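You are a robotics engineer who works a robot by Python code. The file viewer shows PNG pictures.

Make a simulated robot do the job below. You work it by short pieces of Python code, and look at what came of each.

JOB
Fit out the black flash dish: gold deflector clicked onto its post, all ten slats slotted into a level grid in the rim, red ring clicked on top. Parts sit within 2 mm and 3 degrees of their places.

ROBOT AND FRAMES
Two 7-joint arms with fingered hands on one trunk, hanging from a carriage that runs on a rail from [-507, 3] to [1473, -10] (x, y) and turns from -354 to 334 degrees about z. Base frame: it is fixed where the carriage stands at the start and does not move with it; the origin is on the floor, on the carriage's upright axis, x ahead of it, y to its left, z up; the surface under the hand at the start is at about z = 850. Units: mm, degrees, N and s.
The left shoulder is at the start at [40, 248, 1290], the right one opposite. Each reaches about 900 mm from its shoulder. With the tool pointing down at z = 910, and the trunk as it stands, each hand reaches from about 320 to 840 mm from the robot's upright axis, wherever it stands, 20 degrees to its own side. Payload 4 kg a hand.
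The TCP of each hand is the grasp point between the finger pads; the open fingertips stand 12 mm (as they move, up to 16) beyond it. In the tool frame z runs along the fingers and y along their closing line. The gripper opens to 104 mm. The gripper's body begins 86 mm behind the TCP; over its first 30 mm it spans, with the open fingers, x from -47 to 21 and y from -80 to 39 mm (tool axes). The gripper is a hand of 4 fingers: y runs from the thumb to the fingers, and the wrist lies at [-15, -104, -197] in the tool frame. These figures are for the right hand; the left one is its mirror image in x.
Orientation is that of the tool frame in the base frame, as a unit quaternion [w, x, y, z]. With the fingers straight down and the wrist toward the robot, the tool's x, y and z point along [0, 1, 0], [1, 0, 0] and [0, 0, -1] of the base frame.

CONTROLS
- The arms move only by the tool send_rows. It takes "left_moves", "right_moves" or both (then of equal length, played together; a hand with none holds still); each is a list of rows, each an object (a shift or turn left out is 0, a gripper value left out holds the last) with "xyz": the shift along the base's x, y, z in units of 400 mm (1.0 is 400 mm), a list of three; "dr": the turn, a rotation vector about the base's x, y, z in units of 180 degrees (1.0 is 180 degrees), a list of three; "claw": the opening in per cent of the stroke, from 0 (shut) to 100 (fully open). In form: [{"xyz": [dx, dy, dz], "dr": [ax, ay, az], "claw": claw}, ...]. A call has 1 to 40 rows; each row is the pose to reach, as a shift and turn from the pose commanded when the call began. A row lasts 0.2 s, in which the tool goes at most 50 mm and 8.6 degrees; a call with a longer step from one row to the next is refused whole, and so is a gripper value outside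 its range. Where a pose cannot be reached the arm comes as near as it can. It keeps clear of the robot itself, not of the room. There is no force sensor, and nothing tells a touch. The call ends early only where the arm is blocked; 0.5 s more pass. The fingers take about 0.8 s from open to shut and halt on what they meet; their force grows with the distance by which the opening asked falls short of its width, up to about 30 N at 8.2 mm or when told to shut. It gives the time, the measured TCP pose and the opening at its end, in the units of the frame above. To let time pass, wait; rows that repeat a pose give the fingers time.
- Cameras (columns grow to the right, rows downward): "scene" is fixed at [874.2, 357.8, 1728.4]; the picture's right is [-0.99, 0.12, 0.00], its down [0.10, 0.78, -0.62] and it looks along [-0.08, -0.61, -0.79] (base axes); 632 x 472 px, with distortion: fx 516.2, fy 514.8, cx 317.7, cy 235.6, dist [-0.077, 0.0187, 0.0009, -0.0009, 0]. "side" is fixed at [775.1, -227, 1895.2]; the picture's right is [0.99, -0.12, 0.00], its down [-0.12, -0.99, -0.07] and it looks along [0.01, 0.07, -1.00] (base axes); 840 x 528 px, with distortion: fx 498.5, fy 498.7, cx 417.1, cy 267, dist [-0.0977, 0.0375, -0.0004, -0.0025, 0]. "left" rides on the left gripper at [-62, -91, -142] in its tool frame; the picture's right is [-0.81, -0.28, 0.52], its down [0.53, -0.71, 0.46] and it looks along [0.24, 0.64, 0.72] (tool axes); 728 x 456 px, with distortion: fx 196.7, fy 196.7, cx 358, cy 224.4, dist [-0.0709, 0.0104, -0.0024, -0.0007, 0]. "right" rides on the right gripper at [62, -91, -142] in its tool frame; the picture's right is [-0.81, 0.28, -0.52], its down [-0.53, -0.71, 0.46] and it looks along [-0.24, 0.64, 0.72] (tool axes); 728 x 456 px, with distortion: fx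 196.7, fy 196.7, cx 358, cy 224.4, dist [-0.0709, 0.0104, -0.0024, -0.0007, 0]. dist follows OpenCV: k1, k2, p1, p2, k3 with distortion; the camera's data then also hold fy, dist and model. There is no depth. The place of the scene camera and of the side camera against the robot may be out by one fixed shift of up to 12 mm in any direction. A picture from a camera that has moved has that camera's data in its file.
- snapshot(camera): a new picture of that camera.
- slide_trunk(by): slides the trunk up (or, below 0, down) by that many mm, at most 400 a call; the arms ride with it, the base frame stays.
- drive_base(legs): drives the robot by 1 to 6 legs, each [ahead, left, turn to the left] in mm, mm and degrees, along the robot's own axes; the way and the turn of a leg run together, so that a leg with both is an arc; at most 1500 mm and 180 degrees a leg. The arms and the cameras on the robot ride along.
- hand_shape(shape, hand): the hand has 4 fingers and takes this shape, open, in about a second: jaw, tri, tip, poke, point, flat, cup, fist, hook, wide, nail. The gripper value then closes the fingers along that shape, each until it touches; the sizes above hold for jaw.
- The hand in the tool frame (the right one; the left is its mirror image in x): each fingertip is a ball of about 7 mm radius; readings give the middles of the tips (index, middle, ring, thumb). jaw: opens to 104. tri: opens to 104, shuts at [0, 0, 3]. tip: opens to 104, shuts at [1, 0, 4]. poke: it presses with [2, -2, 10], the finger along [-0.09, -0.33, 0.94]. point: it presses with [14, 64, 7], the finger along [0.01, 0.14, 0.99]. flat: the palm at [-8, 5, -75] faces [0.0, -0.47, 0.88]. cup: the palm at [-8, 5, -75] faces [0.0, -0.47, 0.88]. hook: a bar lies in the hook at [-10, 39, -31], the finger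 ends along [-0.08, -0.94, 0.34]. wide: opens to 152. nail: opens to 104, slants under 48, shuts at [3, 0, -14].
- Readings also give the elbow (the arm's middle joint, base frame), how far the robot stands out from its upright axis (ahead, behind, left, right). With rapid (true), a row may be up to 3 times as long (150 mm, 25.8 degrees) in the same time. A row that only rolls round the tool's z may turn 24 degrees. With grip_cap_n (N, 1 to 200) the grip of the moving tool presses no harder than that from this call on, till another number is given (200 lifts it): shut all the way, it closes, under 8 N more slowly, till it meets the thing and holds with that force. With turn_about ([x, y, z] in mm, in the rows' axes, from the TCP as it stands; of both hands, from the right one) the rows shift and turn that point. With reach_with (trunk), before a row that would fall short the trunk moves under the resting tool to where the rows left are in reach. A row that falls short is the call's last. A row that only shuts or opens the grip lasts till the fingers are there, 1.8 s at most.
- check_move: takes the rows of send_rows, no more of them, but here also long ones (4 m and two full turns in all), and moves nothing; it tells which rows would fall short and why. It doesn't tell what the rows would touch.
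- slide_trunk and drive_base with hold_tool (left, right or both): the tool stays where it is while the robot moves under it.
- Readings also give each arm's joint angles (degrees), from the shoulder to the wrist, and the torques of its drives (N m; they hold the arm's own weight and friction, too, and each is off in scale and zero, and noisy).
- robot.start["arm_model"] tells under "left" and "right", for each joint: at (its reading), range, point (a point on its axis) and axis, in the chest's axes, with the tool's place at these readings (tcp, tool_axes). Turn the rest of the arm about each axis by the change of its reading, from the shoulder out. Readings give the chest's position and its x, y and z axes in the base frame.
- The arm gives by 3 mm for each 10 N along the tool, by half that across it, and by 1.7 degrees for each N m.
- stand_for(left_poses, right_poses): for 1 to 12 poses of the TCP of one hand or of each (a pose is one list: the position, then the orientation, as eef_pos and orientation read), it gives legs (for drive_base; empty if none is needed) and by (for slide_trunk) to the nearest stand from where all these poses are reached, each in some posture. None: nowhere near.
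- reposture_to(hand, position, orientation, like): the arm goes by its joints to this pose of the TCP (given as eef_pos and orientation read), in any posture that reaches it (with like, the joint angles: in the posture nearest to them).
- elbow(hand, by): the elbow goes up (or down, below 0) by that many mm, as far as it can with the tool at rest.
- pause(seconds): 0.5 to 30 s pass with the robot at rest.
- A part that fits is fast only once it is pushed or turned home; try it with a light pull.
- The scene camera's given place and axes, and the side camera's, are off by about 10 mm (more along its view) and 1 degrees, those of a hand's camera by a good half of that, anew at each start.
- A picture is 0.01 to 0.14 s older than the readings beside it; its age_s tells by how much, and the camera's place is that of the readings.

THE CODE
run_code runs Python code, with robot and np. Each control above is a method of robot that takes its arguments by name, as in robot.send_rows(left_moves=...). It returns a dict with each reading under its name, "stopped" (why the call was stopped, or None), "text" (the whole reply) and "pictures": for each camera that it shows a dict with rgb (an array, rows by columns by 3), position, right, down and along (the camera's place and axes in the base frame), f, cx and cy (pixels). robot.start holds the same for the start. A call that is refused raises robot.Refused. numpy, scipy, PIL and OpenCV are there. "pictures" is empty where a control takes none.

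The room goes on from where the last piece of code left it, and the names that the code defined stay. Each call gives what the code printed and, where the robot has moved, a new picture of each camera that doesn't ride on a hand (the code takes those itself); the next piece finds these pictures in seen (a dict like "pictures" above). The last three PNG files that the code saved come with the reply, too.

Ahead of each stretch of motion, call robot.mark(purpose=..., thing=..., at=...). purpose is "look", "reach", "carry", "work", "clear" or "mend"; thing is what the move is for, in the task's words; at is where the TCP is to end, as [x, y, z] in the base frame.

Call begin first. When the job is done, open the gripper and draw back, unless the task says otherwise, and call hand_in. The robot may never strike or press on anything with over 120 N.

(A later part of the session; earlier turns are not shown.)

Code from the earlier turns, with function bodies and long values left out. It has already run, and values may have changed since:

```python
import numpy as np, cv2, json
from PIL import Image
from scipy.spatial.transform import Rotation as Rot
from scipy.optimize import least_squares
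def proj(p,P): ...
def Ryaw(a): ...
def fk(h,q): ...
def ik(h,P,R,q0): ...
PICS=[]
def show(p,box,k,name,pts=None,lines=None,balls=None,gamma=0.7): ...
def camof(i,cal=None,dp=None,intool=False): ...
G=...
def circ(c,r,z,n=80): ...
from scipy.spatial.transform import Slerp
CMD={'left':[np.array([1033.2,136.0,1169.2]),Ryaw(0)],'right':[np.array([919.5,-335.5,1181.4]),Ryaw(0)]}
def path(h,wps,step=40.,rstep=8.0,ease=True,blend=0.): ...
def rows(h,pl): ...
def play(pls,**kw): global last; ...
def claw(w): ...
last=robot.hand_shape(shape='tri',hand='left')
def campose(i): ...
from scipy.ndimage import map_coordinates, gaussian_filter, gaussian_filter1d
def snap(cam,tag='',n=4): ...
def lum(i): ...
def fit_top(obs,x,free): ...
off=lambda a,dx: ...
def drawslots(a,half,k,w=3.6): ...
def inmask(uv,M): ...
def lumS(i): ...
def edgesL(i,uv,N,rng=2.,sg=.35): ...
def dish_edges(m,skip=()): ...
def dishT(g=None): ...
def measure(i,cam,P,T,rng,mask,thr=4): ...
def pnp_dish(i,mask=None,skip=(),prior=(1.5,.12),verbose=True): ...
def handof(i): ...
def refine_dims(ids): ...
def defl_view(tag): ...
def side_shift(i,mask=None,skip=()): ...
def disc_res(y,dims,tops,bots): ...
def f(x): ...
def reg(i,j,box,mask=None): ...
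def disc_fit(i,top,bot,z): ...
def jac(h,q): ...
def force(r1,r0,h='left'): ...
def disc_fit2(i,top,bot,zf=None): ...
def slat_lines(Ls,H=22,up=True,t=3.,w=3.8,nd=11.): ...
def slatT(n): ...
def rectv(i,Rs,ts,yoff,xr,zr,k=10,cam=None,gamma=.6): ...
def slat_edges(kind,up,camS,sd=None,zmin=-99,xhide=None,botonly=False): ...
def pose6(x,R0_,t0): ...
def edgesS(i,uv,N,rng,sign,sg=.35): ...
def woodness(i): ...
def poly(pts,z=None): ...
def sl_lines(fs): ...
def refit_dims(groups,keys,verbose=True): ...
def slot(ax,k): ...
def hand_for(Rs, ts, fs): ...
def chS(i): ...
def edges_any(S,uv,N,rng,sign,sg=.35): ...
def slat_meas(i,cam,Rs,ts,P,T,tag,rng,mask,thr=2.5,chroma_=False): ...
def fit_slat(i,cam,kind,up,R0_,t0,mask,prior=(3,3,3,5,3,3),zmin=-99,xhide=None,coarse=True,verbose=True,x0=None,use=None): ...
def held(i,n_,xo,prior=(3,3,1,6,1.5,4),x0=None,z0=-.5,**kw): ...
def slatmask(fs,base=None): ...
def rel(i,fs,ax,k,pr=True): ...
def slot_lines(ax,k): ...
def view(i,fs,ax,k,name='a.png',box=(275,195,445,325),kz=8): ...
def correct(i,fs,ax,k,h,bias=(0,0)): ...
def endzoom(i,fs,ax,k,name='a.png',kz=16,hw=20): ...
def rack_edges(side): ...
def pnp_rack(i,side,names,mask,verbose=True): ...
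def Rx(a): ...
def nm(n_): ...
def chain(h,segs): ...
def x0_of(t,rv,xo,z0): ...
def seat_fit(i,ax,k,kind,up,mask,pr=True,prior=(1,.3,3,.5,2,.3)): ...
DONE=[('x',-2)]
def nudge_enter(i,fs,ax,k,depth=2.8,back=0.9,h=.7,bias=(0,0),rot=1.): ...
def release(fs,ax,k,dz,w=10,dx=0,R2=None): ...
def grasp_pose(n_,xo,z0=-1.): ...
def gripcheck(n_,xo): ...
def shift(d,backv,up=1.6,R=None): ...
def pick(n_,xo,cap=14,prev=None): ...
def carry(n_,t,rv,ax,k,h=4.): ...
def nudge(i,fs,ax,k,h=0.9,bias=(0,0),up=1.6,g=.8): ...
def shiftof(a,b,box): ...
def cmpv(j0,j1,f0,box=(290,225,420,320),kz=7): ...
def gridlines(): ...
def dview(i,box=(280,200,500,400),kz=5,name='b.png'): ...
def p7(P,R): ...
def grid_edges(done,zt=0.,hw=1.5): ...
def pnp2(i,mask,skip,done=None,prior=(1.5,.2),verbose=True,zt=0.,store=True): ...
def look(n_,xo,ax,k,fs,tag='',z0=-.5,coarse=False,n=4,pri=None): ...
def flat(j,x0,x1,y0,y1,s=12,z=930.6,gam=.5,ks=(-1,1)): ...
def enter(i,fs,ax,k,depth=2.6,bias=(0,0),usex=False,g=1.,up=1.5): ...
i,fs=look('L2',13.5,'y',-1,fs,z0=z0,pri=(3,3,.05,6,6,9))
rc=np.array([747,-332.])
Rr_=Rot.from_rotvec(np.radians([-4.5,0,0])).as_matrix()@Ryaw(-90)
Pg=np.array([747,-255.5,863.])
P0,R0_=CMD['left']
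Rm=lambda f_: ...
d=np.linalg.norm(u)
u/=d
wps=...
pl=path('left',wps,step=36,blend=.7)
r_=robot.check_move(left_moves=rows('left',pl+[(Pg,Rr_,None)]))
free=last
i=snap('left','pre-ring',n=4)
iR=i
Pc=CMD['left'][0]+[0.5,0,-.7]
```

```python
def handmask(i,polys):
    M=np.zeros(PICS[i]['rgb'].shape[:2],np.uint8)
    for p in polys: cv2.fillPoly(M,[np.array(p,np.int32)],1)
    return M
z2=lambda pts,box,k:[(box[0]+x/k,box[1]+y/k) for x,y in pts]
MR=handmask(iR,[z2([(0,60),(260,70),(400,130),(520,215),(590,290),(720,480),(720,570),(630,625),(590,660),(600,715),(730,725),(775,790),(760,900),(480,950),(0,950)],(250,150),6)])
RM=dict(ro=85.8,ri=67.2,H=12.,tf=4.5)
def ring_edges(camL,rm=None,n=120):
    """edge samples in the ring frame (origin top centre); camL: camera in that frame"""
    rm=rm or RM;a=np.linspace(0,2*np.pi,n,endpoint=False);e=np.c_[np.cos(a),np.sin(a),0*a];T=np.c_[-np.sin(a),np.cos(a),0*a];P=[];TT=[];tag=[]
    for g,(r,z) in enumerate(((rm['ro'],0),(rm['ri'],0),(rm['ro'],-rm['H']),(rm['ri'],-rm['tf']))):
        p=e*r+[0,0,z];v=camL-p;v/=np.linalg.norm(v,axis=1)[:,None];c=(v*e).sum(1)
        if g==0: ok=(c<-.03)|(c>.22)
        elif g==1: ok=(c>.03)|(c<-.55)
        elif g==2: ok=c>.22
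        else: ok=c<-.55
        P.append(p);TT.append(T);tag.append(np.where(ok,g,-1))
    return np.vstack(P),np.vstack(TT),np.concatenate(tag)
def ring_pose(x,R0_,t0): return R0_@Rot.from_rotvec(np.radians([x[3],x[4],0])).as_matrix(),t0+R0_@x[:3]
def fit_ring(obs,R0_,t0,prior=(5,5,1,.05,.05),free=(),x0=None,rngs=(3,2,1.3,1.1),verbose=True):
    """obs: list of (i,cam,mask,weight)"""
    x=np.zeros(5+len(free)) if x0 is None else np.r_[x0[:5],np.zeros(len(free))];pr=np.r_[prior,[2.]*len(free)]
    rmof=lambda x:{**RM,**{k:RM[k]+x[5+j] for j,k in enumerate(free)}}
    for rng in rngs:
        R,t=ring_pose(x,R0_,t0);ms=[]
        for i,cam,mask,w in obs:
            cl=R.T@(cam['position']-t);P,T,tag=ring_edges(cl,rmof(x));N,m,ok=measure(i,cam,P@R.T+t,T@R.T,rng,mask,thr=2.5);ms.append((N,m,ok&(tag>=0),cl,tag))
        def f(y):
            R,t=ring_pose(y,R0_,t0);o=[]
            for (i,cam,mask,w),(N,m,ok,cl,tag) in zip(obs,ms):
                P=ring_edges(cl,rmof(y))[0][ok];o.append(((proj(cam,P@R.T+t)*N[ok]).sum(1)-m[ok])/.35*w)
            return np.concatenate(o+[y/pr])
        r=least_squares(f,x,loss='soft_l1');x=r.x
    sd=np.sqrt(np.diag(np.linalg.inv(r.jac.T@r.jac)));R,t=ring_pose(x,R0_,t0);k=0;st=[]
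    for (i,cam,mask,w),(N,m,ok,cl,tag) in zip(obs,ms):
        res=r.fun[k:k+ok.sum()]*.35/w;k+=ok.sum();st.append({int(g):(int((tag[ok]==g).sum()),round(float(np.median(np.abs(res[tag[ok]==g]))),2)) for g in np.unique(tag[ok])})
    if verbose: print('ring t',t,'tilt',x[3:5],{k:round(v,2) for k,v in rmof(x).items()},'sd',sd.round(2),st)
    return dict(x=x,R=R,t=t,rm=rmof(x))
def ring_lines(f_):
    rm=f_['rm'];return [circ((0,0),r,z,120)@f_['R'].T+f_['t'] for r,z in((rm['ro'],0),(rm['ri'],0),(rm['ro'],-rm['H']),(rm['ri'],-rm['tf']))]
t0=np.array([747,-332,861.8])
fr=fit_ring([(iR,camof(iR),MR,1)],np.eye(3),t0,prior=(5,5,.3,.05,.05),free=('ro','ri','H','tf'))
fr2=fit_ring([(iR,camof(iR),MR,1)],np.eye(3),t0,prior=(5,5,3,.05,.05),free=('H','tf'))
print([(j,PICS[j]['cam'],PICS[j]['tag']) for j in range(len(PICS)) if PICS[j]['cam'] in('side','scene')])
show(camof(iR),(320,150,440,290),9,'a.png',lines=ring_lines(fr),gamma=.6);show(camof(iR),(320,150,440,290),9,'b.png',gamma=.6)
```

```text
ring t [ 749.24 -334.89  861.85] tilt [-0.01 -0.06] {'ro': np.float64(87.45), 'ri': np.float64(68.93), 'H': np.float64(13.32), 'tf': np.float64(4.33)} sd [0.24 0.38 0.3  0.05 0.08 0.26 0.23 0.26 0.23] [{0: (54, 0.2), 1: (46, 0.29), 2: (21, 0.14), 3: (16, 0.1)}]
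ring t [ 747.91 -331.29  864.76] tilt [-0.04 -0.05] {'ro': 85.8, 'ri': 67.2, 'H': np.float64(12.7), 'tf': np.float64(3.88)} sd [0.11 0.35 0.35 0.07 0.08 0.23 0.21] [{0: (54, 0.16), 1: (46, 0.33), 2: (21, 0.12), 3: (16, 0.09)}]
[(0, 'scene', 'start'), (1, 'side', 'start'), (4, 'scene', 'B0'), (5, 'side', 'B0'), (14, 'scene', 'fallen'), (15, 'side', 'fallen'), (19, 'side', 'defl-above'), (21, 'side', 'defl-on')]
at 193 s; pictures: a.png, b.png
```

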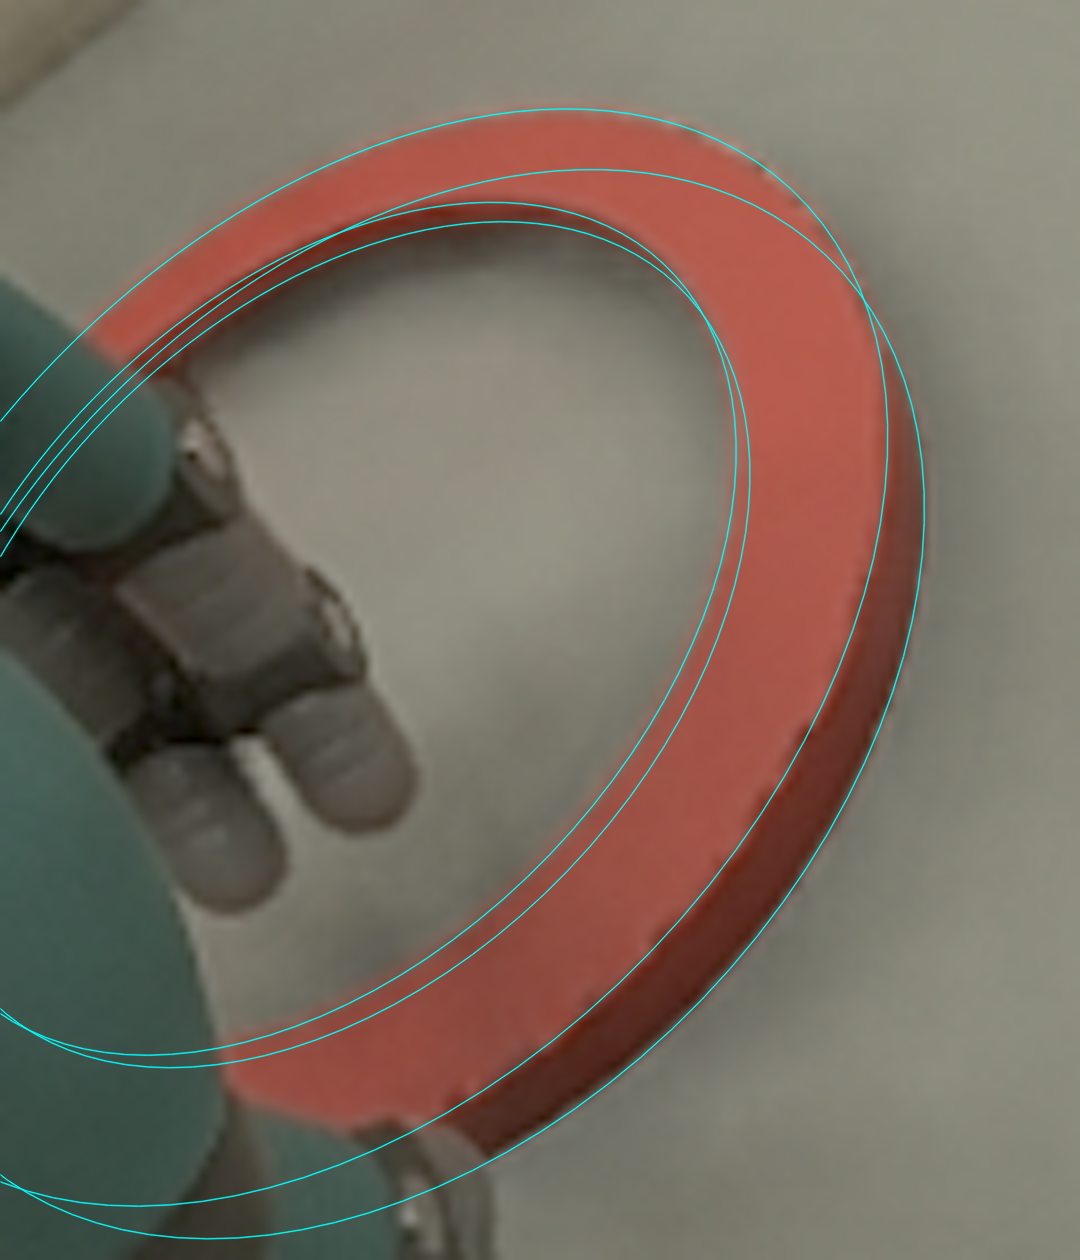

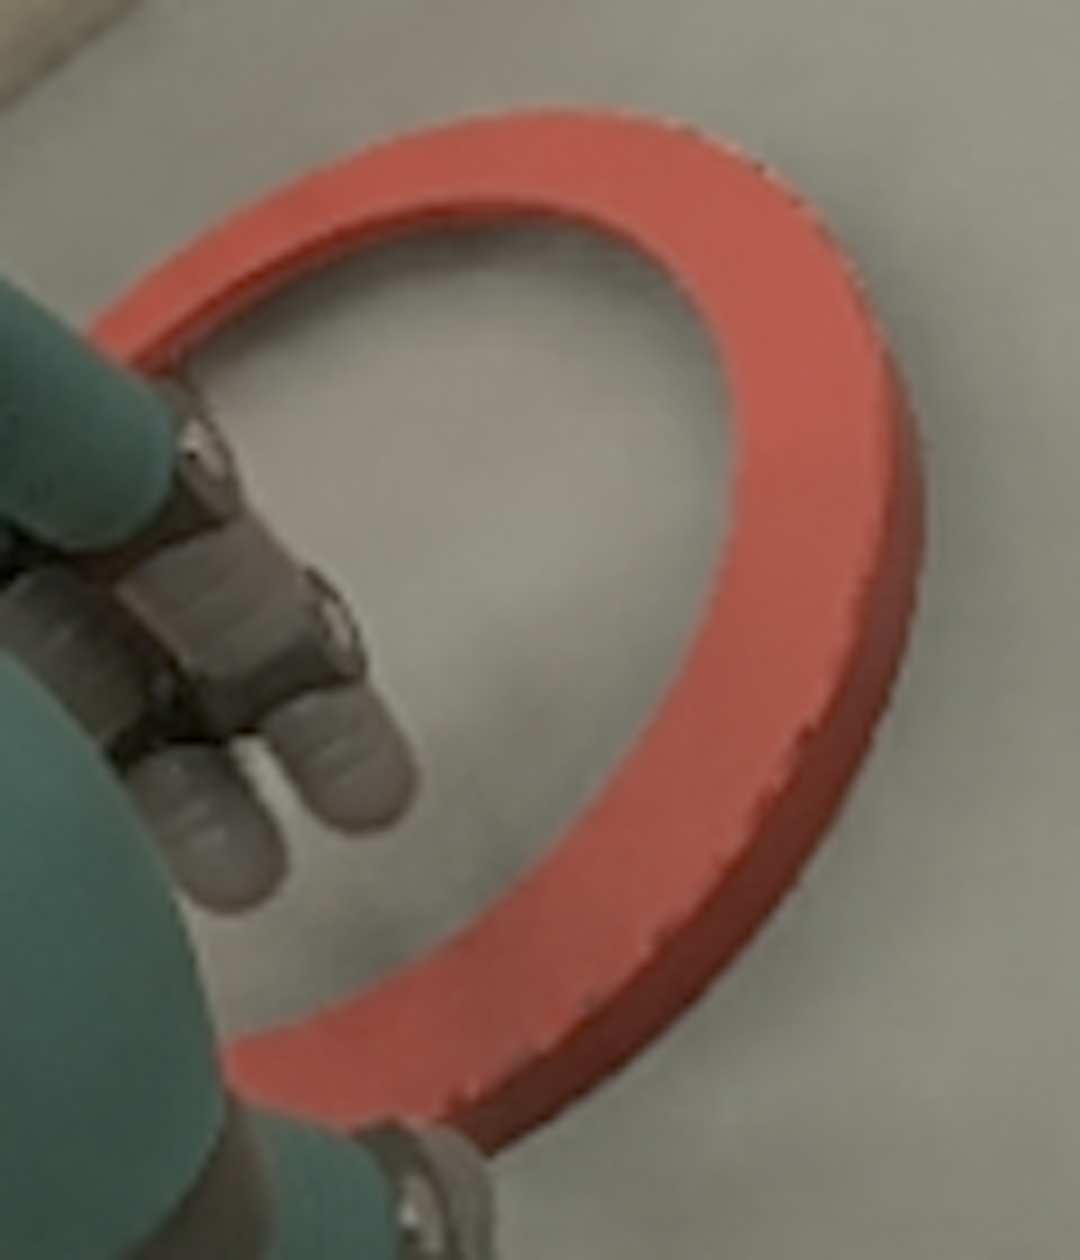

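```python
Z=lambda j:np.zeros(PICS[j]['rgb'].shape[:2],np.uint8)
for js in((1,),(5,),(15,),(0,),(4,),(5,4),(1,0)):
    print(js,end=' ');f_=fit_ring([(j,camof(j),Z(j),1) for j in js],np.eye(3),np.array([747,-332,863.]),prior=(5,5,.1 if len(js)==1 else 5,.05,.05),free=('ro','ri'),rngs=(1.5,1.1,1.0))
RM.update(H=13.,tf=4.1)
M70=handmask(70,[z2([(0,150),(380,50),(560,130),(620,170),(830,365),(900,480),(1040,700),(1040,900),(0,900)],(241,158),8)])
for zz in(862,863,864): f_=fit_ring([(70,camof(70),M70,1)],np.eye(3),np.array([747,-332,zz]),prior=(5,5,.05,.05,.05),free=('ro','ri','H','tf'))
for zz in(862,863,864): f_=fit_ring([(iR,camof(iR),MR,1)],np.eye(3),np.array([747,-332,zz]),prior=(5,5,.05,.05,.05),free=('ro','ri','H','tf'))
```

```text
(1,) ring t [ 746.7  -331.96  863.  ] tilt [-0. -0.] {'ro': np.float64(84.45), 'ri': np.float64(67.2), 'H': 12.0, 'tf': 4.5} sd [0.13 0.18 0.1  0.05 0.05 0.12 2.  ] [{0: (82, 0.14)}]
(5,) ring t [ 746.3  -331.89  863.  ] tilt [-0. -0.] {'ro': np.float64(84.58), 'ri': np.float64(67.2), 'H': 12.0, 'tf': 4.5} sd [0.12 0.18 0.1  0.05 0.05 0.11 2.  ] [{0: (82, 0.13)}]
(15,) ring t [ 746.05 -331.47  863.  ] tilt [ 0. -0.] {'ro': np.float64(84.77), 'ri': np.float64(67.2), 'H': 12.0, 'tf': 4.5} sd [0.17 0.31 0.1  0.05 0.05 0.22 2.  ] [{0: (62, 0.17)}]
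(0,) ring t [ 746.66 -331.91  863.  ] tilt [-0.   -0.02] {'ro': np.float64(85.51), 'ri': np.float64(67.88), 'H': 12.0, 'tf': 4.5} sd [0.1  0.12 0.1  0.05 0.06 0.09 0.12] [{0: (105, 0.12), 1: (73, 0.18), 2: (42, 0.18), 3: (24, 0.87)}]
(4,) ring t [ 746.54 -331.75  863.  ] tilt [ 0.01 -0.02] {'ro': np.float64(85.43), 'ri': np.float64(67.88), 'H': 12.0, 'tf': 4.5} sd [0.11 0.13 0.1  0.05 0.05 0.1  0.13] [{0: (104, 0.17), 1: (72, 0.21), 2: (42, 0.17), 3: (24, 0.34)}]
(5, 4) ring t [ 746.59 -331.39  863.34] tilt [-0.04 -0.01] {'ro': np.float64(85.11), 'ri': np.float64(67.8), 'H': 12.0, 'tf': 4.5} sd [0.09 0.2  0.29 0.06 0.05 0.07 0.13] [{0: (82, 0.23)}, {0: (104, 0.14), 1: (72, 0.24), 2: (42, 0.24), 3: (24, 0.32)}]
(1, 0) ring t [ 746.82 -331.23  863.73] tilt [-0.23 -0.01] {'ro': np.float64(84.99), 'ri': np.float64(67.66), 'H': 12.0, 'tf': 4.5} sd [0.09 0.2  0.29 0.16 0.05 0.09 0.15] [{0: (84, 0.21)}, {0: (104, 0.1), 1: (73, 0.2), 2: (42, 0.28), 3: (24, 0.86)}]
ring t [ 748.64 -333.59  862.  ] tilt [-0.01 -0.02] {'ro': np.float64(87.32), 'ri': np.float64(69.47), 'H': np.float64(13.46), 'tf': np.float64(4.01)} sd [0.74 0.3  0.05 0.05 0.05 0.64 0.69 0.33 0.38] [{0: (39, 0.12), 1: (22, 0.26), 2: (14, 0.21), 3: (8, 0.17)}]
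ring t [ 747.93 -331.72  863.  ] tilt [-0.   -0.02] {'ro': np.float64(86.77), 'ri': np.float64(69.05), 'H': np.float64(13.37), 'tf': np.float64(4.0)} sd [0.73 0.3  0.05 0.05 0.05 0.63 0.68 0.33 0.38] [{0: (39, 0.11), 1: (22, 0.26), 2: (14, 0.21), 3: (8, 0.17)}]
ring t [ 747.19 -329.86  864.  ] tilt [-0.   -0.02] {'ro': np.float64(86.21), 'ri': np.float64(68.64), 'H': np.float64(13.29), 'tf': np.float64(-0.59)} sd [0.71 0.3  0.05 0.05 0.05 0.61 0.66 0.33 0.33] [{0: (39, 0.12), 1: (22, 0.25), 2: (14, 0.21), 3: (8, 0.06)}]
ring t [ 749.18 -334.71  862.  ] tilt [-0.01 -0.06] {'ro': np.float64(87.36), 'ri': np.float64(68.86), 'H': np.float64(13.32), 'tf': np.float64(4.33)} sd [0.21 0.14 0.05 0.05 0.08 0.19 0.19 0.26 0.23] [{0: (54, 0.2), 1: (46, 0.3), 2: (21, 0.14), 3: (16, 0.09)}]
ring t [ 748.77 -333.54  863.  ] tilt [-0.01 -0.06] {'ro': np.float64(86.8), 'ri': np.float64(68.42), 'H': np.float64(13.23), 'tf': np.float64(4.31)} sd [0.2  0.14 0.05 0.05 0.08 0.19 0.19 0.26 0.23] [{0: (54, 0.2), 1: (46, 0.29), 2: (21, 0.14), 3: (16, 0.09)}]
ring t [ 748.38 -332.38  864.  ] tilt [-0.01 -0.06] {'ro': np.float64(86.26), 'ri': np.float64(68.0), 'H': np.float64(13.15), 'tf': np.float64(-0.59)} sd [0.2  0.14 0.05 0.05 0.09 0.19 0.19 0.25 0.22] [{0: (54, 0.21), 1: (46, 0.28), 2: (21, 0.14), 3: (16, 0.05)}]
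at 193 s; pictures: none, as the robot has not moved
```

```python
RM.update(ro=85.9,ri=67.7,H=13.,tf=4.1)
Pg=np.array([747.6,-255.1,863.8])
play({'left':[(Pg+[0,0,12],Rr_,claw(31)),(Pg+[0,0,4],Rr_,claw(28)),(Pg,Rr_,claw(28)),(Pg,Rr_,0)]},grip_cap_n=18);print(force(last,free))
i=snap('left','ring-grip',n=4);iG=i
show(camof(i),(250,130,460,340),6,'a.png',gamma=.6)
```

```text
left t 195.8 stop None cmd [ 747.6 -255.1  863.8] err [-0.7  0.4 -0.2] rot [ 0.37 -0.35 -0.1 ] w 12.1
   tips [[-9.4, 10.9, 4.0], [8.9, 12.7, 2.5], [24.5, -6.2, -62.1], [0.0, -14.9, 3.5]] q [54.2, -2.8, -105.7, 102.1, 33.2, -48.8, 29.0] tq [9.92, -6.11, 6.31, 3.85, -0.24, 0.62, 0.13] elb [866.1, 199.7, 1093.7]
[-0.94 -1.63 -4.02]
at 196 s; pictures: scene, side, a.png
```

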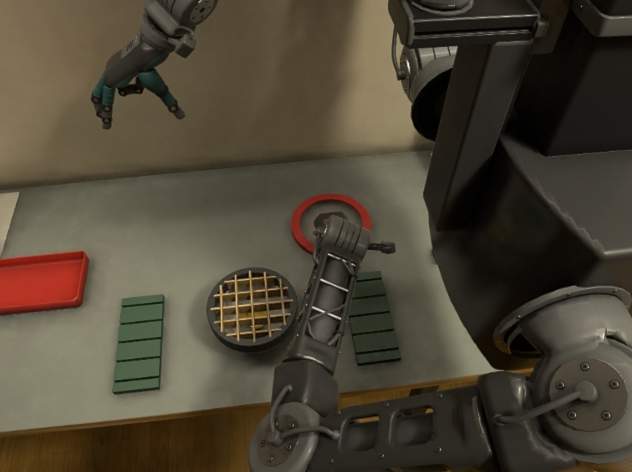

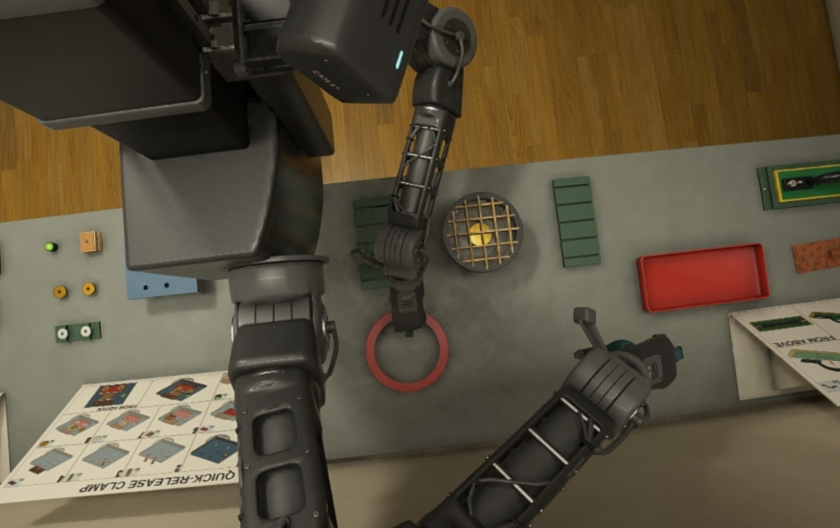

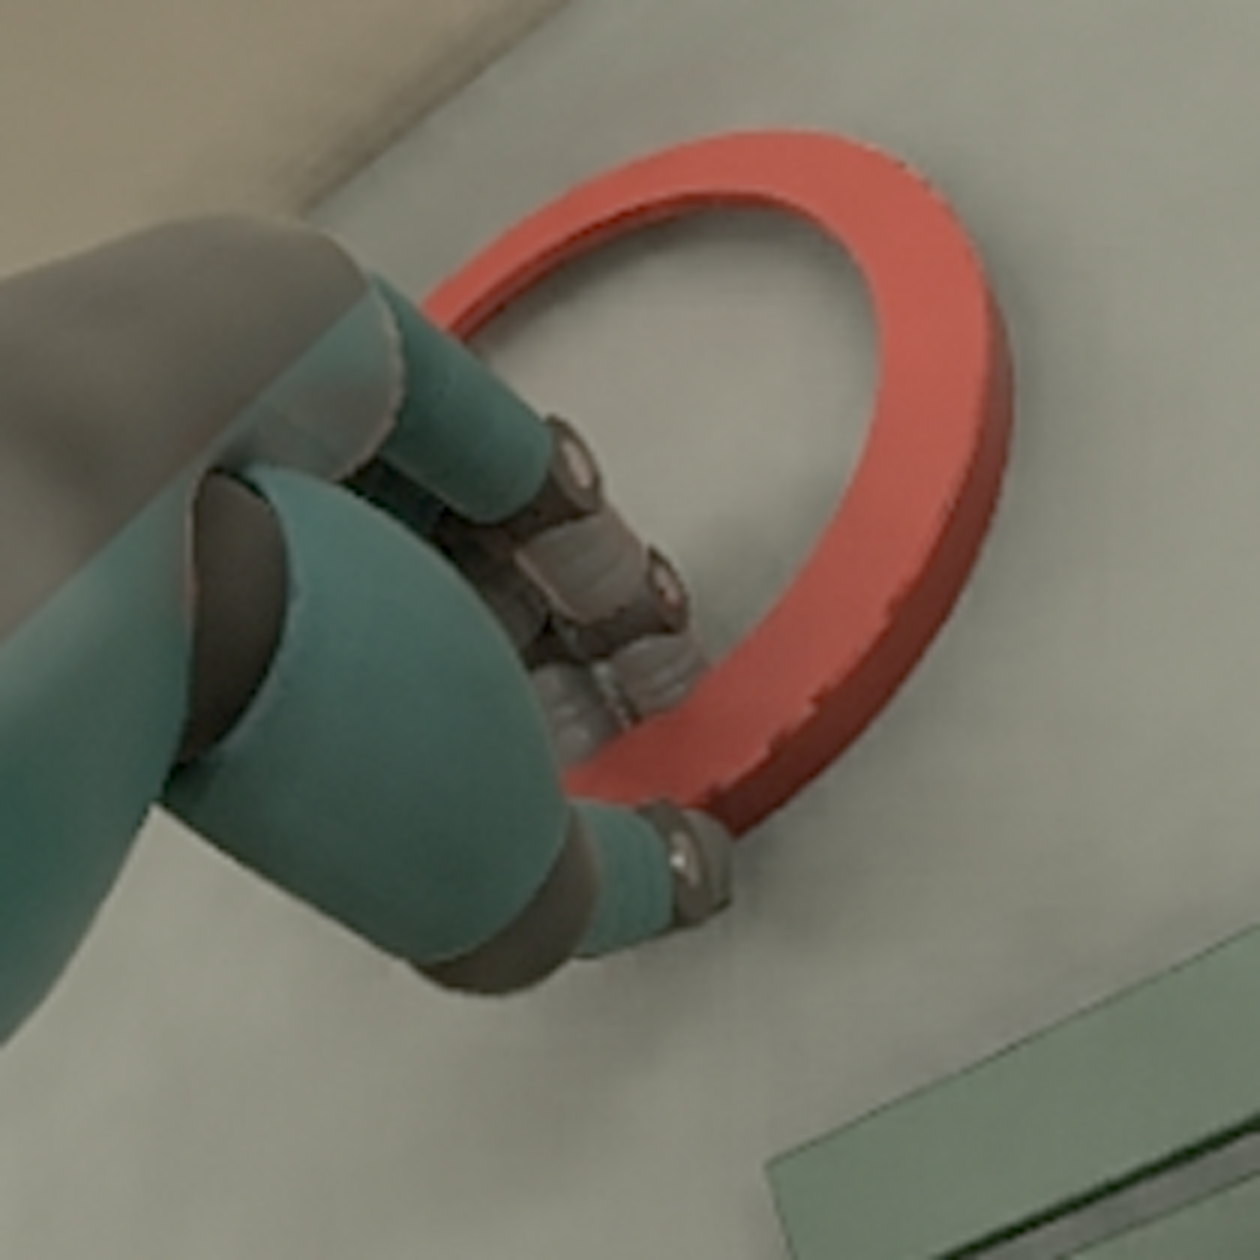

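```python
MG=handmask(iG,[z2([(0,200),(260,195),(400,255),(470,325),(590,405),(700,570),(725,665),(640,735),(575,780),(580,795),(690,790),(750,830),(740,930),(480,1020),(0,1020)],(250,130),6)])
RT=Rr_.T  # ring axes in the tool while it lies on the table
tT=RT@np.array([0,-76.7,.3])
PICS[iG]['dp']=np.zeros(6)
g0=fit_ring([(iG,camof(iG,intool=True),MG,1)],RT,tT,prior=(5,5,3,3,3),rngs=(4,3,2,1.3,1.1))
g0b=fit_ring([(iG,camof(iG,intool=True),MG,1)],RT,tT,prior=(5,5,3,.1,.1),rngs=(4,3,2,1.3,1.1))
robot.mark(purpose='carry',thing='red ring',at=[921.6,-34.5,938.])
P,R=CMD['left']
play({'left':[(P+[0,0,z],R,None) for z in(3,9,18,28,34)]});free=last
i=snap('left','ring-lift',n=4);iL=i
g1=fit_ring([(i,camof(i,intool=True),MG,1)],RT,tT,prior=(5,5,3,8,5),rngs=(6,5,4,3,2,1.3,1.1),x0=g0['x'])
show(camof(i,intool=True),(250,130,460,340),6,'a.png',gamma=.6,lines=ring_lines(g1))
```

```text
ring t [-1.12 73.78  3.88] tilt [-0.3 -0.4] {'ro': 85.9, 'ri': 67.7, 'H': 13.0, 'tf': 4.1} sd [0.11 0.56 0.53 0.17 0.18] [{0: (56, 0.22), 1: (40, 0.18), 2: (19, 0.06), 3: (19, 0.14)}]
ring t [-1.09 73.33  3.57] tilt [-0.19 -0.19] {'ro': 85.9, 'ri': 67.7, 'H': 13.0, 'tf': 4.1} sd [0.1  0.51 0.47 0.14 0.15] [{0: (56, 0.23), 1: (40, 0.2), 2: (19, 0.07), 3: (19, 0.1)}]
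left t 197.4 stop None cmd [ 747.6 -255.1  897.8] err [-0.3  1.1 -2.1] rot [ 0.37 -0.46 -0.1 ] w 11.6
   tips [[-9.4, 10.9, 4.0], [8.6, 12.9, 4.2], [24.8, -5.1, -64.4], [0.0, -14.9, 3.5]] q [49.8, -1.5, -98.7, 105.8, 34.1, -56.1, 23.0] tq [10.99, -7.05, 7.45, 5.73, -0.17, 1.0, 0.16] elb [853.1, 206.1, 1077.3]
ring t [-1.39 73.93  7.17] tilt [1.77 0.53] {'ro': 85.9, 'ri': 67.7, 'H': 13.0, 'tf': 4.1} sd [0.12 0.69 0.61 0.16 0.17] [{0: (57, 0.18), 1: (40, 0.31), 2: (15, 0.17), 3: (19, 0.32)}]
at 197 s; pictures: scene, side, a.png
```

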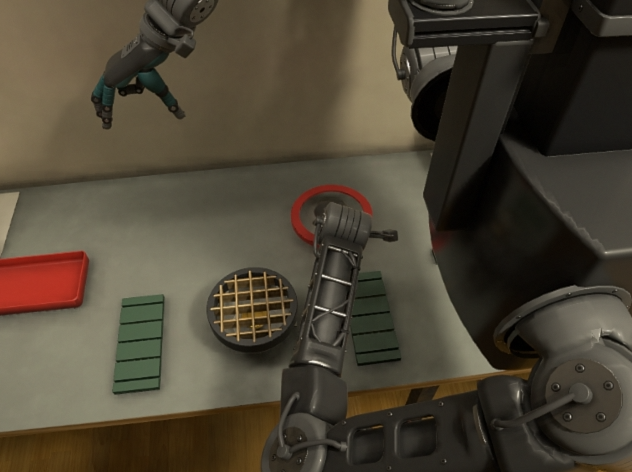

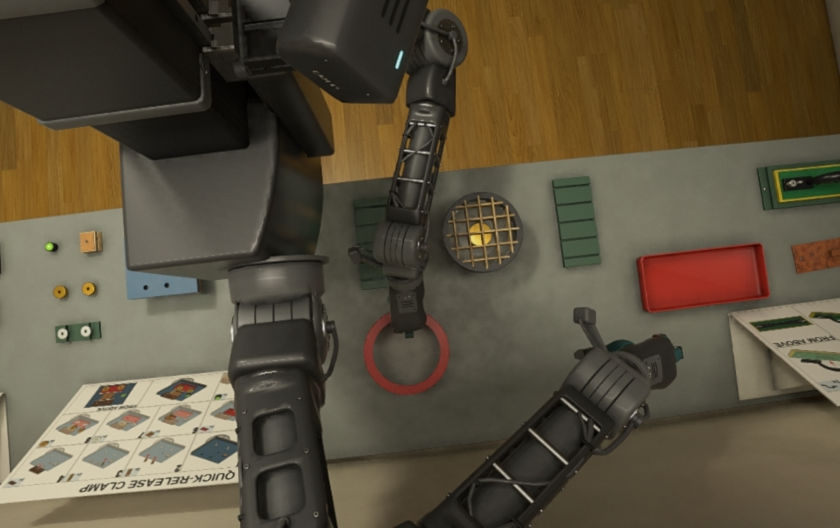

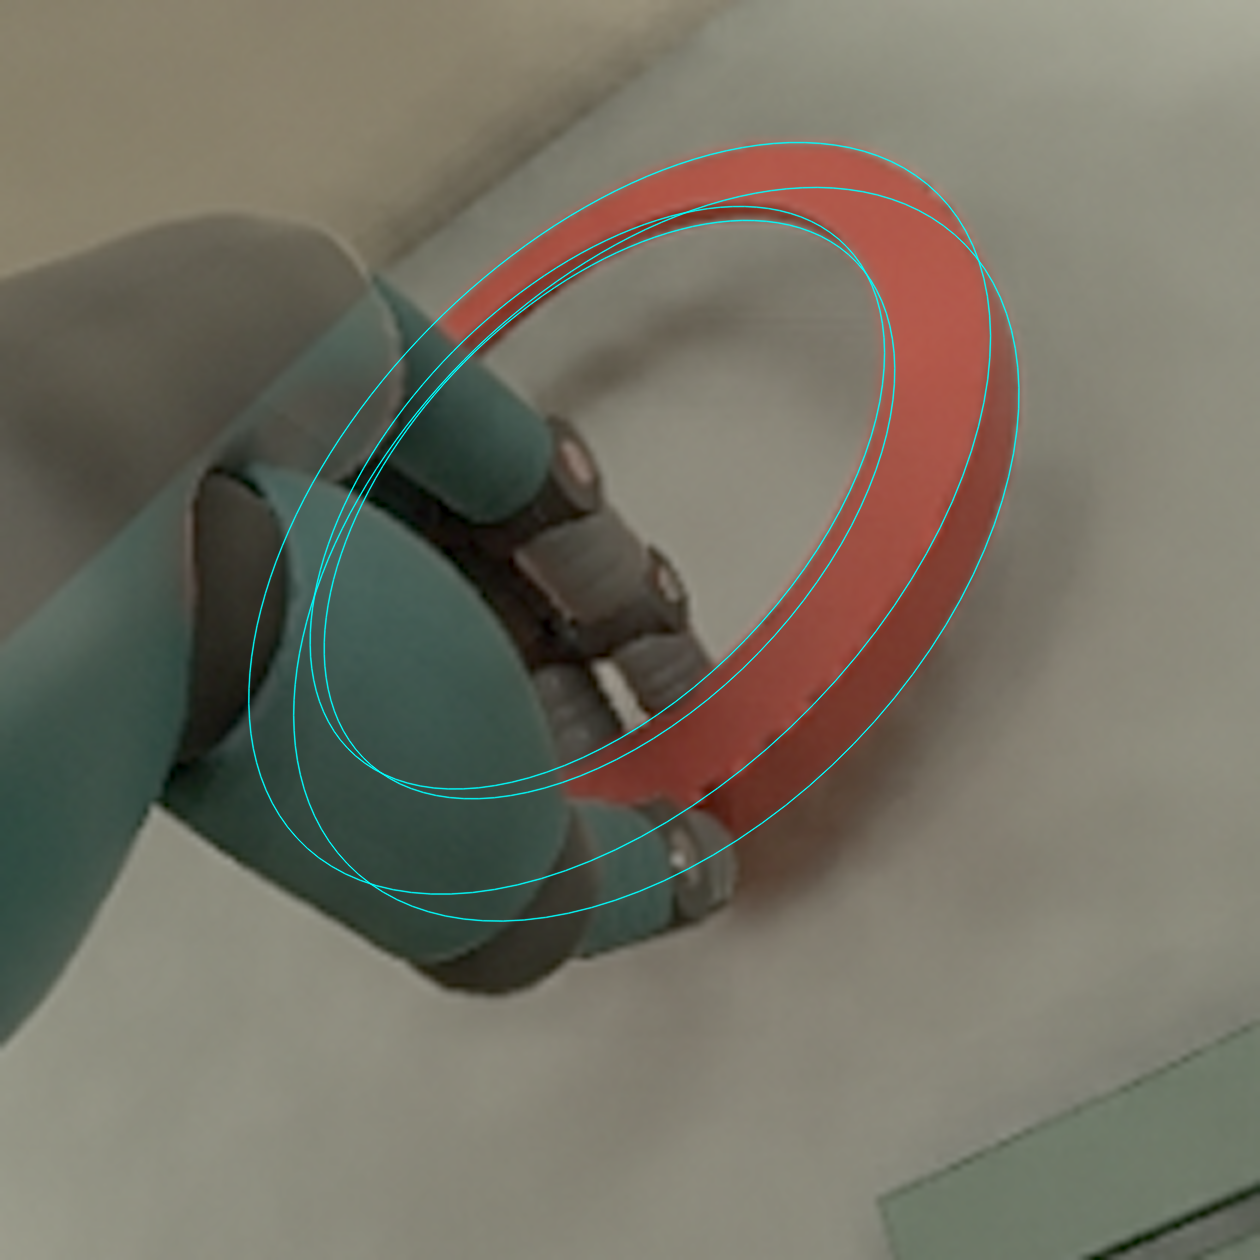

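```python
DC=np.array([921.62,-110.97,930.6])
gR=RT@Rot.from_rotvec(np.radians([2.05,.85,0])).as_matrix();gt=g1['t'].copy()
Rw=Rot.from_rotvec(np.radians([1.5,0,0])).as_matrix()     # far side a little low
Rh=Rw@gR.T;Ph=DC+[0,-1.0,13+7.5]-Rh@gt-[0.3,0,-.6];print(Ph,np.degrees(Rot.from_matrix(Rh@CMD['left'][1].T).as_rotvec()))
P0,R0_=CMD['left'];u=(Ph-P0)*[1,1,0];d=np.linalg.norm(u);u/=d
wps=[(P0+u*25+[0,0,42],R0_,None),(np.r_[(P0+u*85)[:2],Ph[2]+14],Rh,None),(Ph-u*14+[0,0,12],Rh,None),(Ph+[0,0,4],Rh,None)]
pl=chain('left',[(wps,dict(step=27,blend=.7)),[(Ph+[0,0,1.6],Rh,None),(Ph,Rh,None)]])
r_=robot.check_move(left_moves=rows('left',pl));assert 'every row is in reach' in r_['text'],r_['text']
play({'left':pl});free=last
i=snap('left','ring-over',n=4);js=snap('side','ring-over',n=5);jc=snap('scene','ring-over',n=5)
g2=fit_ring([(i,camof(i,intool=True),MG,1)],RT,tT,prior=(5,5,3,8,5),rngs=(3,2,1.3,1.1),x0=g1['x'])
show(camof(i,intool=True),(250,130,460,340),6,'a.png',gamma=.6,lines=ring_lines(g2))
show(camof(js),(425,175,540,290),9,'b.png',gamma=.6,lines=[circ(DC,79.1,930.6)])
```

```text
[922.71 -37.7  952.35] [-0.55 -0.85 -0.01]
left t 200.6 stop None cmd [922.71 -37.7  952.35] err [-0.61  1.5  -2.05] rot [ 0.35 -0.07  0.05] w 11.6
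   tips [[-9.4, 10.9, 4.0], [8.6, 12.9, 4.2], [24.8, -5.1, -64.4], [0.0, -14.9, 3.5]] q [62.4, 39.2, -87.1, 119.9, 71.7, -46.7, -12.7] tq [13.58, 0.13, 7.86, 3.82, 0.1, 0.96, 0.23] elb [847.3, 424.6, 1167.6]
ring t [-1.09 72.17  5.64] tilt [2.33 0.39] {'ro': 85.9, 'ri': 67.7, 'H': 13.0, 'tf': 4.1} sd [0.11 0.61 0.57 0.16 0.16] [{0: (54, 0.22), 1: (43, 0.24), 2: (19, 0.1), 3: (19, 0.23)}]
at 201 s; pictures: scene, side, a.png, b.png
```

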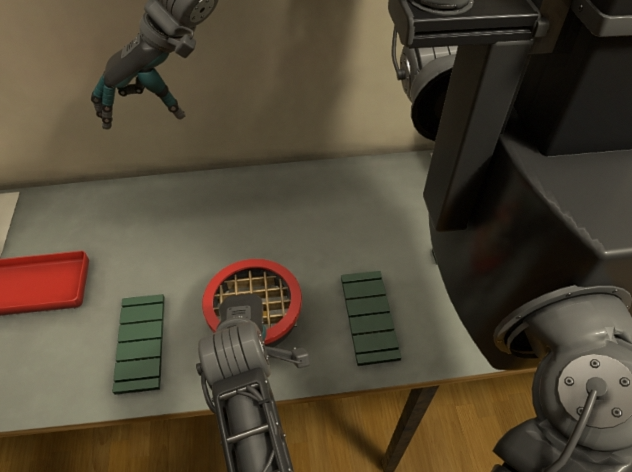

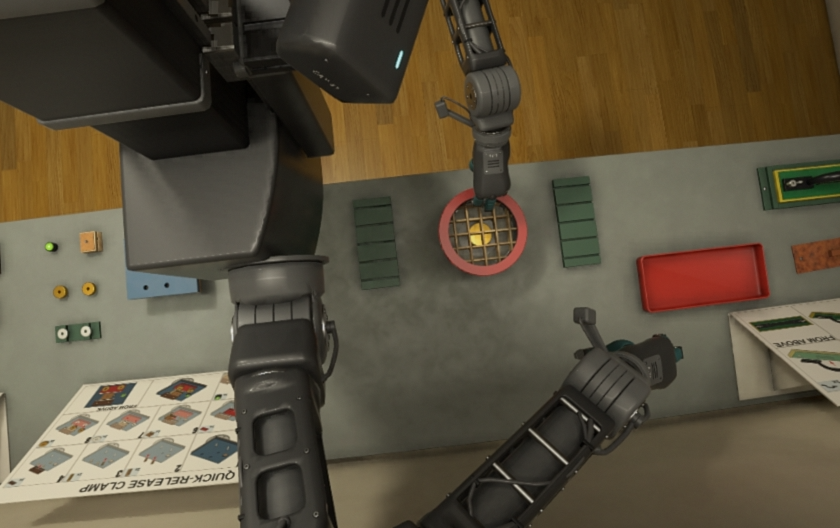

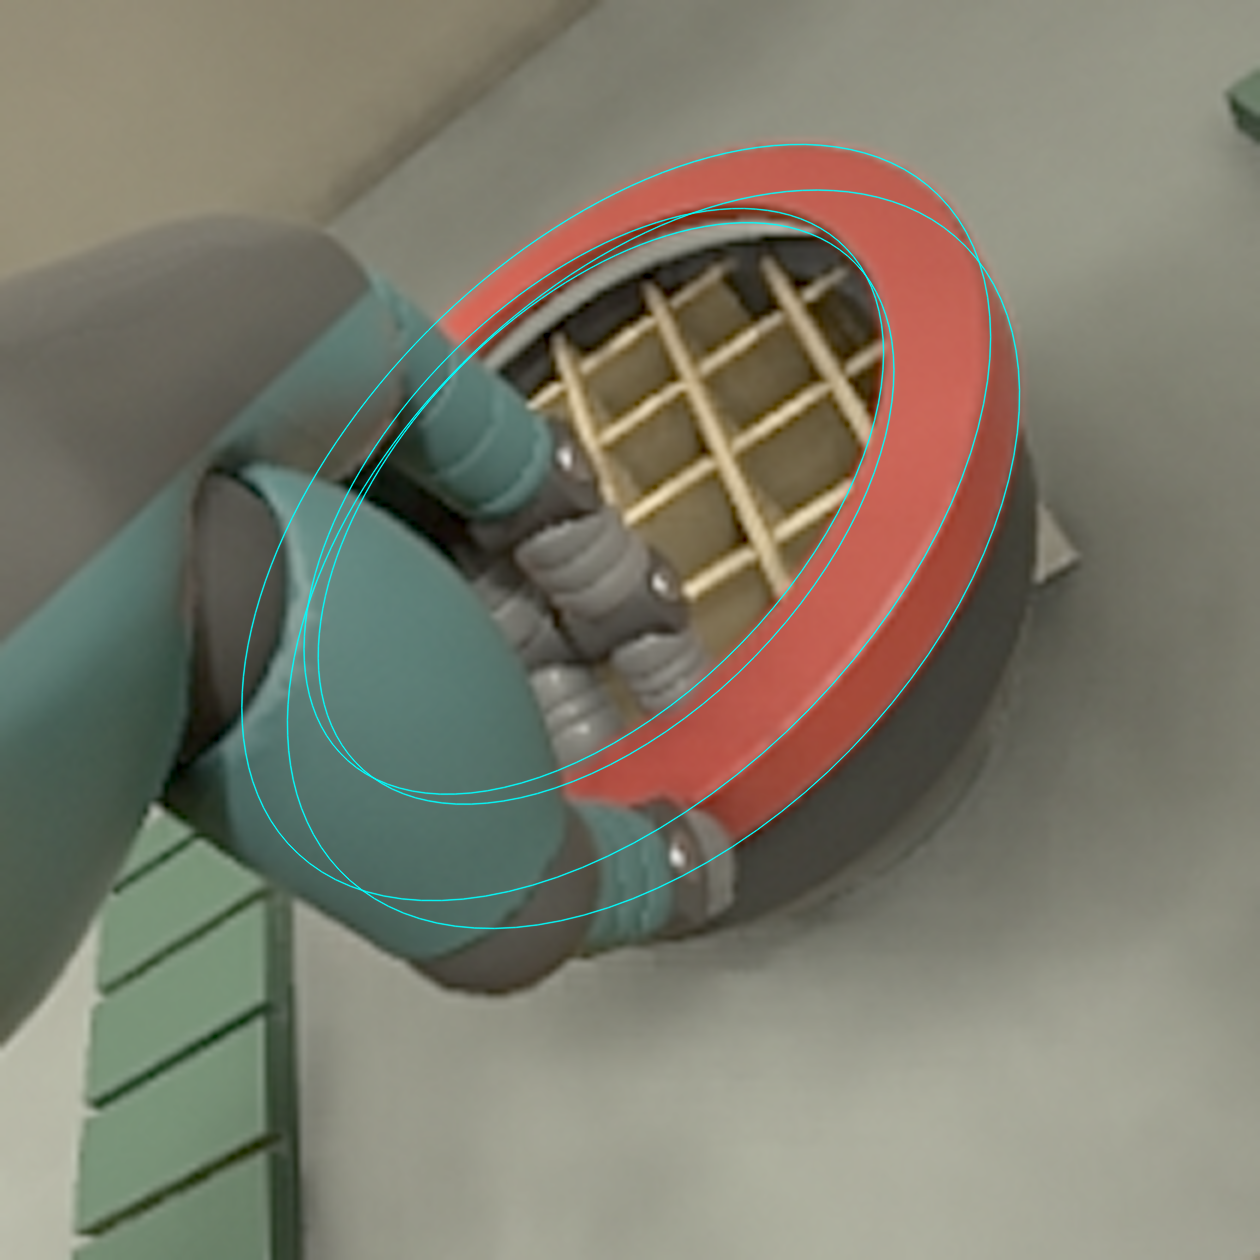

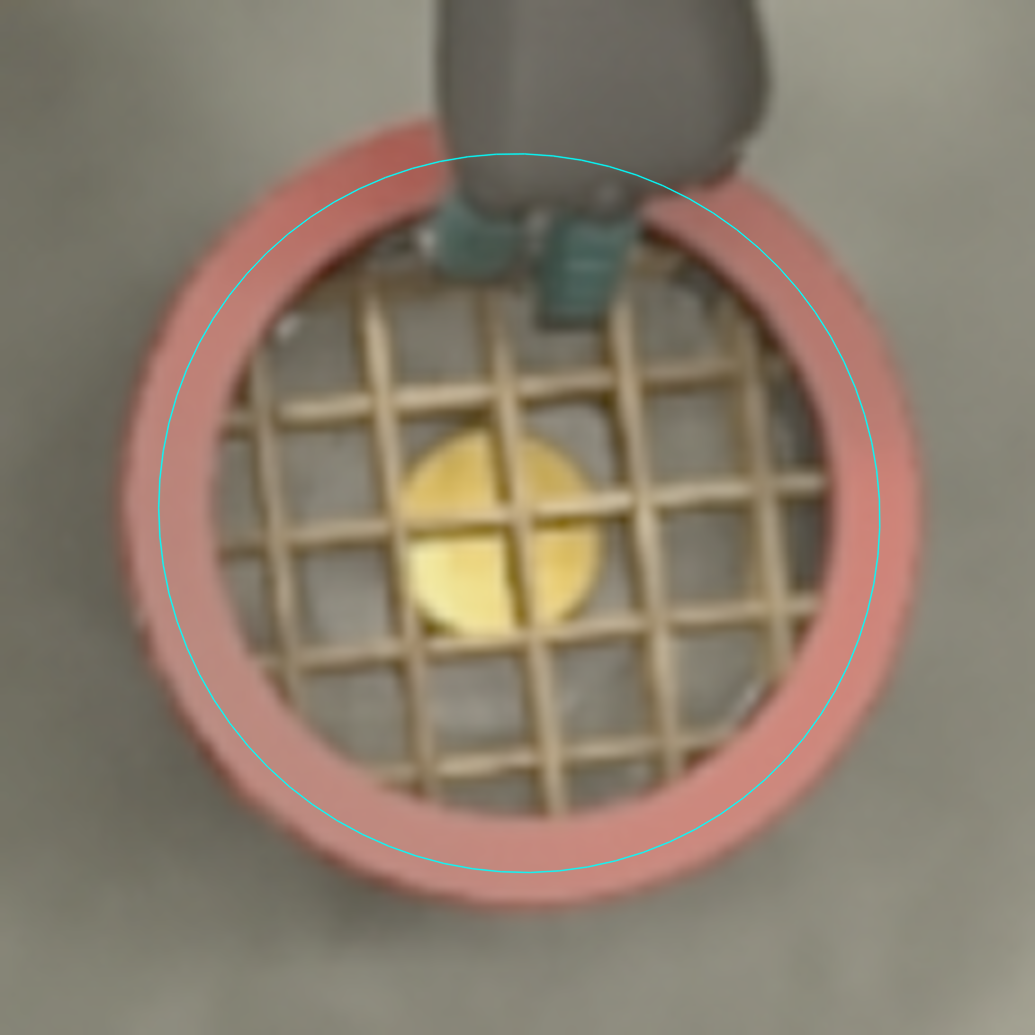

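```python
from scipy.optimize import minimize
def ringmask(cam,f_,grow=2):
    M=np.ones(cam['rgb'].shape[:2],np.uint8);L=ring_lines(f_);a=np.zeros_like(M);b=np.zeros_like(M)
    cv2.fillPoly(a,[proj(cam,L[1]).round().astype(np.int32)],1);cv2.fillPoly(b,[proj(cam,L[3]).round().astype(np.int32)],1)
    return 1-cv2.erode(a&b,np.ones((2*grow+1,)*2,np.uint8))
def gridshift(j,mask):
    P=np.vstack([np.c_[np.arange(-66,66,1.),np.zeros(132),np.full(132,-.4)]@slot(ax,k)[0].T+slot(ax,k)[1] for ax,k in DONE]);P=P[np.linalg.norm(P[:,:2]-DC[:2],axis=1)<64]
    cam=camof(j);ok=~inmask(proj(cam,P),mask);P=P[ok];Y=gaussian_filter(lum(j),.4)-gaussian_filter(lum(j),2.0)
    c=lambda d:-np.tanh(map_coordinates(Y,proj(cam,P+[d[0],d[1],0]).T[::-1],order=3)/25).mean()
    r=minimize(c,[.3,.3],method='Nelder-Mead',options=dict(xatol=.01,initial_simplex=[[0,0],[1,0],[0,1]]));return r.x,r.fun,len(P)
Ph,Rh=campose(i);PICS[i]['dp']=np.r_[CMD['left'][0]+[0,.5,-.8]-Ph,0,0,0]
g2=fit_ring([(i,camof(i,intool=True),MG,1)],RT,tT,prior=(5,5,3,8,5),rngs=(1.3,1.1),x0=g1['x'])
mk=ringmask(camof(i,intool=True),g2,1)|MG
pnp2(i,mk,DONE,zt=-.4,prior=(1.,.2));pnp2(i,mk,DONE,zt=-.4,prior=(1.,.2))
Ph,Rh=handof(i);gw=dict(g2,R=Rh@g2['R'],t=Ph+Rh@g2['t']);print('hand cam: ring-dish',gw['t']-DC,np.degrees(Rot.from_matrix(gw['R']).as_rotvec()),'hand-cmd',Ph-CMD['left'][0])
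MS=handmask(js,[z2([(420,0),(790,0),(780,170),(650,240),(620,345),(520,345),(410,280)],(425,175),9)])
MC=handmask(jc,[[(216,292),(265,290),(268,335),(262,360),(205,360),(208,325)]])
cams={}
for j,M in((js,MS),(jc,MC)):
    d,v,n=gridshift(j,ringmask(camof(j),gw,1)|M);print(PICS[j]['cam'],'grid seen at',d,v,n);c=camof(j);c['position']=c['position']-[d[0],d[1],0];cams[j]=c
t1=DC+[0,0,20]
for nm_,obs,pr in(('side',[(js,cams[js],MS,1)],(5,5,.5,.3,.3)),('scene',[(jc,cams[jc],MC,1)],(5,5,.5,.3,.3)),('both',[(js,cams[js],MS,1),(jc,cams[jc],MC,1)],(5,5,5,3,3)),('all',[(js,cams[js],MS,1),(jc,cams[jc],MC,1),(i,camof(i),MG,1)],(5,5,5,3,3))):
    print(nm_,end=' ');f_=fit_ring(obs,Rot.from_rotvec(np.radians([2,0,0])).as_matrix(),t1,prior=pr,free=('ro','ri'),rngs=(1.6,1.1,1.),x0=[0,1,0,0,0]);print('    ->',f_['t']-DC)
a=show(cams[js],(430,180,535,285),8,None,gamma=.6,lines=ring_lines(f_)[:2]+gridlines());b=show(cams[jc],(195,250,310,355),8,None,gamma=.6,lines=ring_lines(f_)[:3]+gridlines())
Image.fromarray(np.hstack([a,b])).save('b.png')
show(camof(i),(310,145,430,280),9,'a.png',gamma=.6,lines=ring_lines(f_)+gridlines()+[circ(DC,79.1,930.6)])
```

```text
ring t [-1.15 72.29  5.75] tilt [2.32 0.38] {'ro': 85.9, 'ri': 67.7, 'H': 13.0, 'tf': 4.1} sd [0.1  0.6  0.56 0.16 0.16] [{0: (55, 0.22), 1: (43, 0.23), 2: (19, 0.11), 3: (19, 0.29)}]
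pnp2 115 dp [ 1.17  0.63 -0.28 -0.17  0.09  0.05] was [2.7  0.72 0.21 0.   0.   0.  ] n 25 121 med 0.15 0.06 hand [921.18 -37.29 951.06] sd [0.22 0.52 0.63 0.15 0.17 0.12]
pnp2 115 dp [ 1.19  1.08  0.47 -0.01  0.1  -0.19] was [ 1.17  0.63 -0.28 -0.17  0.09  0.05] n 26 123 med 0.1 0.06 hand [921.2  -36.83 951.81] sd [0.23 0.52 0.59 0.13 0.17 0.12]
hand cam: ring-dish [-1.63  1.62 21.45] [ 2.08 -0.45 -0.03] hand-cmd [-1.51  0.86 -0.54]
side grid seen at [0.55 0.17] -0.5905796885490417 886
scene grid seen at [ 0.33 -0.15] -0.8467510342597961 406
side ring t [ 919.17 -112.1   950.55] tilt [0.26 0.1 ] {'ro': np.float64(84.82), 'ri': np.float64(67.63), 'H': 13.0, 'tf': 4.1} sd [0.26 0.21 0.5  0.43 0.31 0.15 0.29] [{0: (54, 0.17), 1: (38, 0.14)}]
    -> [-2.45 -1.13 19.95]
scene ring t [ 919.92 -111.    950.61] tilt [0.1  0.77] {'ro': np.float64(85.79), 'ri': np.float64(67.9), 'H': 13.0, 'tf': 4.1} sd [0.18 0.36 0.5  0.19 0.33 0.15 0.21] [{0: (79, 0.18), 1: (37, 0.22), 2: (16, 0.19), 3: (17, 0.55)}]
    -> [-1.7  -0.03 20.01]
both ring t [ 919.36 -111.94  949.33] tilt [-0.26  0.26] {'ro': np.float64(85.31), 'ri': np.float64(67.63), 'H': 13.0, 'tf': 4.1} sd [0.17 0.14 0.27 0.19 0.34 0.1  0.17] [{0: (54, 0.27), 1: (39, 0.16)}, {0: (81, 0.19), 1: (37, 0.34), 2: (16, 0.29), 3: (16, 0.56)}]
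    -> [-2.26 -0.97 18.73]
all ring t [ 919.22 -111.86  949.48] tilt [-0.79 -0.02] {'ro': np.float64(85.28), 'ri': np.float64(67.17), 'H': 13.0, 'tf': 4.1} sd [0.1  0.13 0.16 0.09 0.15 0.08 0.12] [{0: (54, 0.26), 1: (39, 0.35)}, {0: (81, 0.27), 1: (35, 0.3), 2: (16, 0.12), 3: (15, 0.52)}, {0: (57, 0.24), 1: (43, 0.36), 2: (20, 0.29), 3: (19, 0.2)}]
    -> [-2.4  -0.89 18.88]
at 201 s; pictures: b.png, a.png
```

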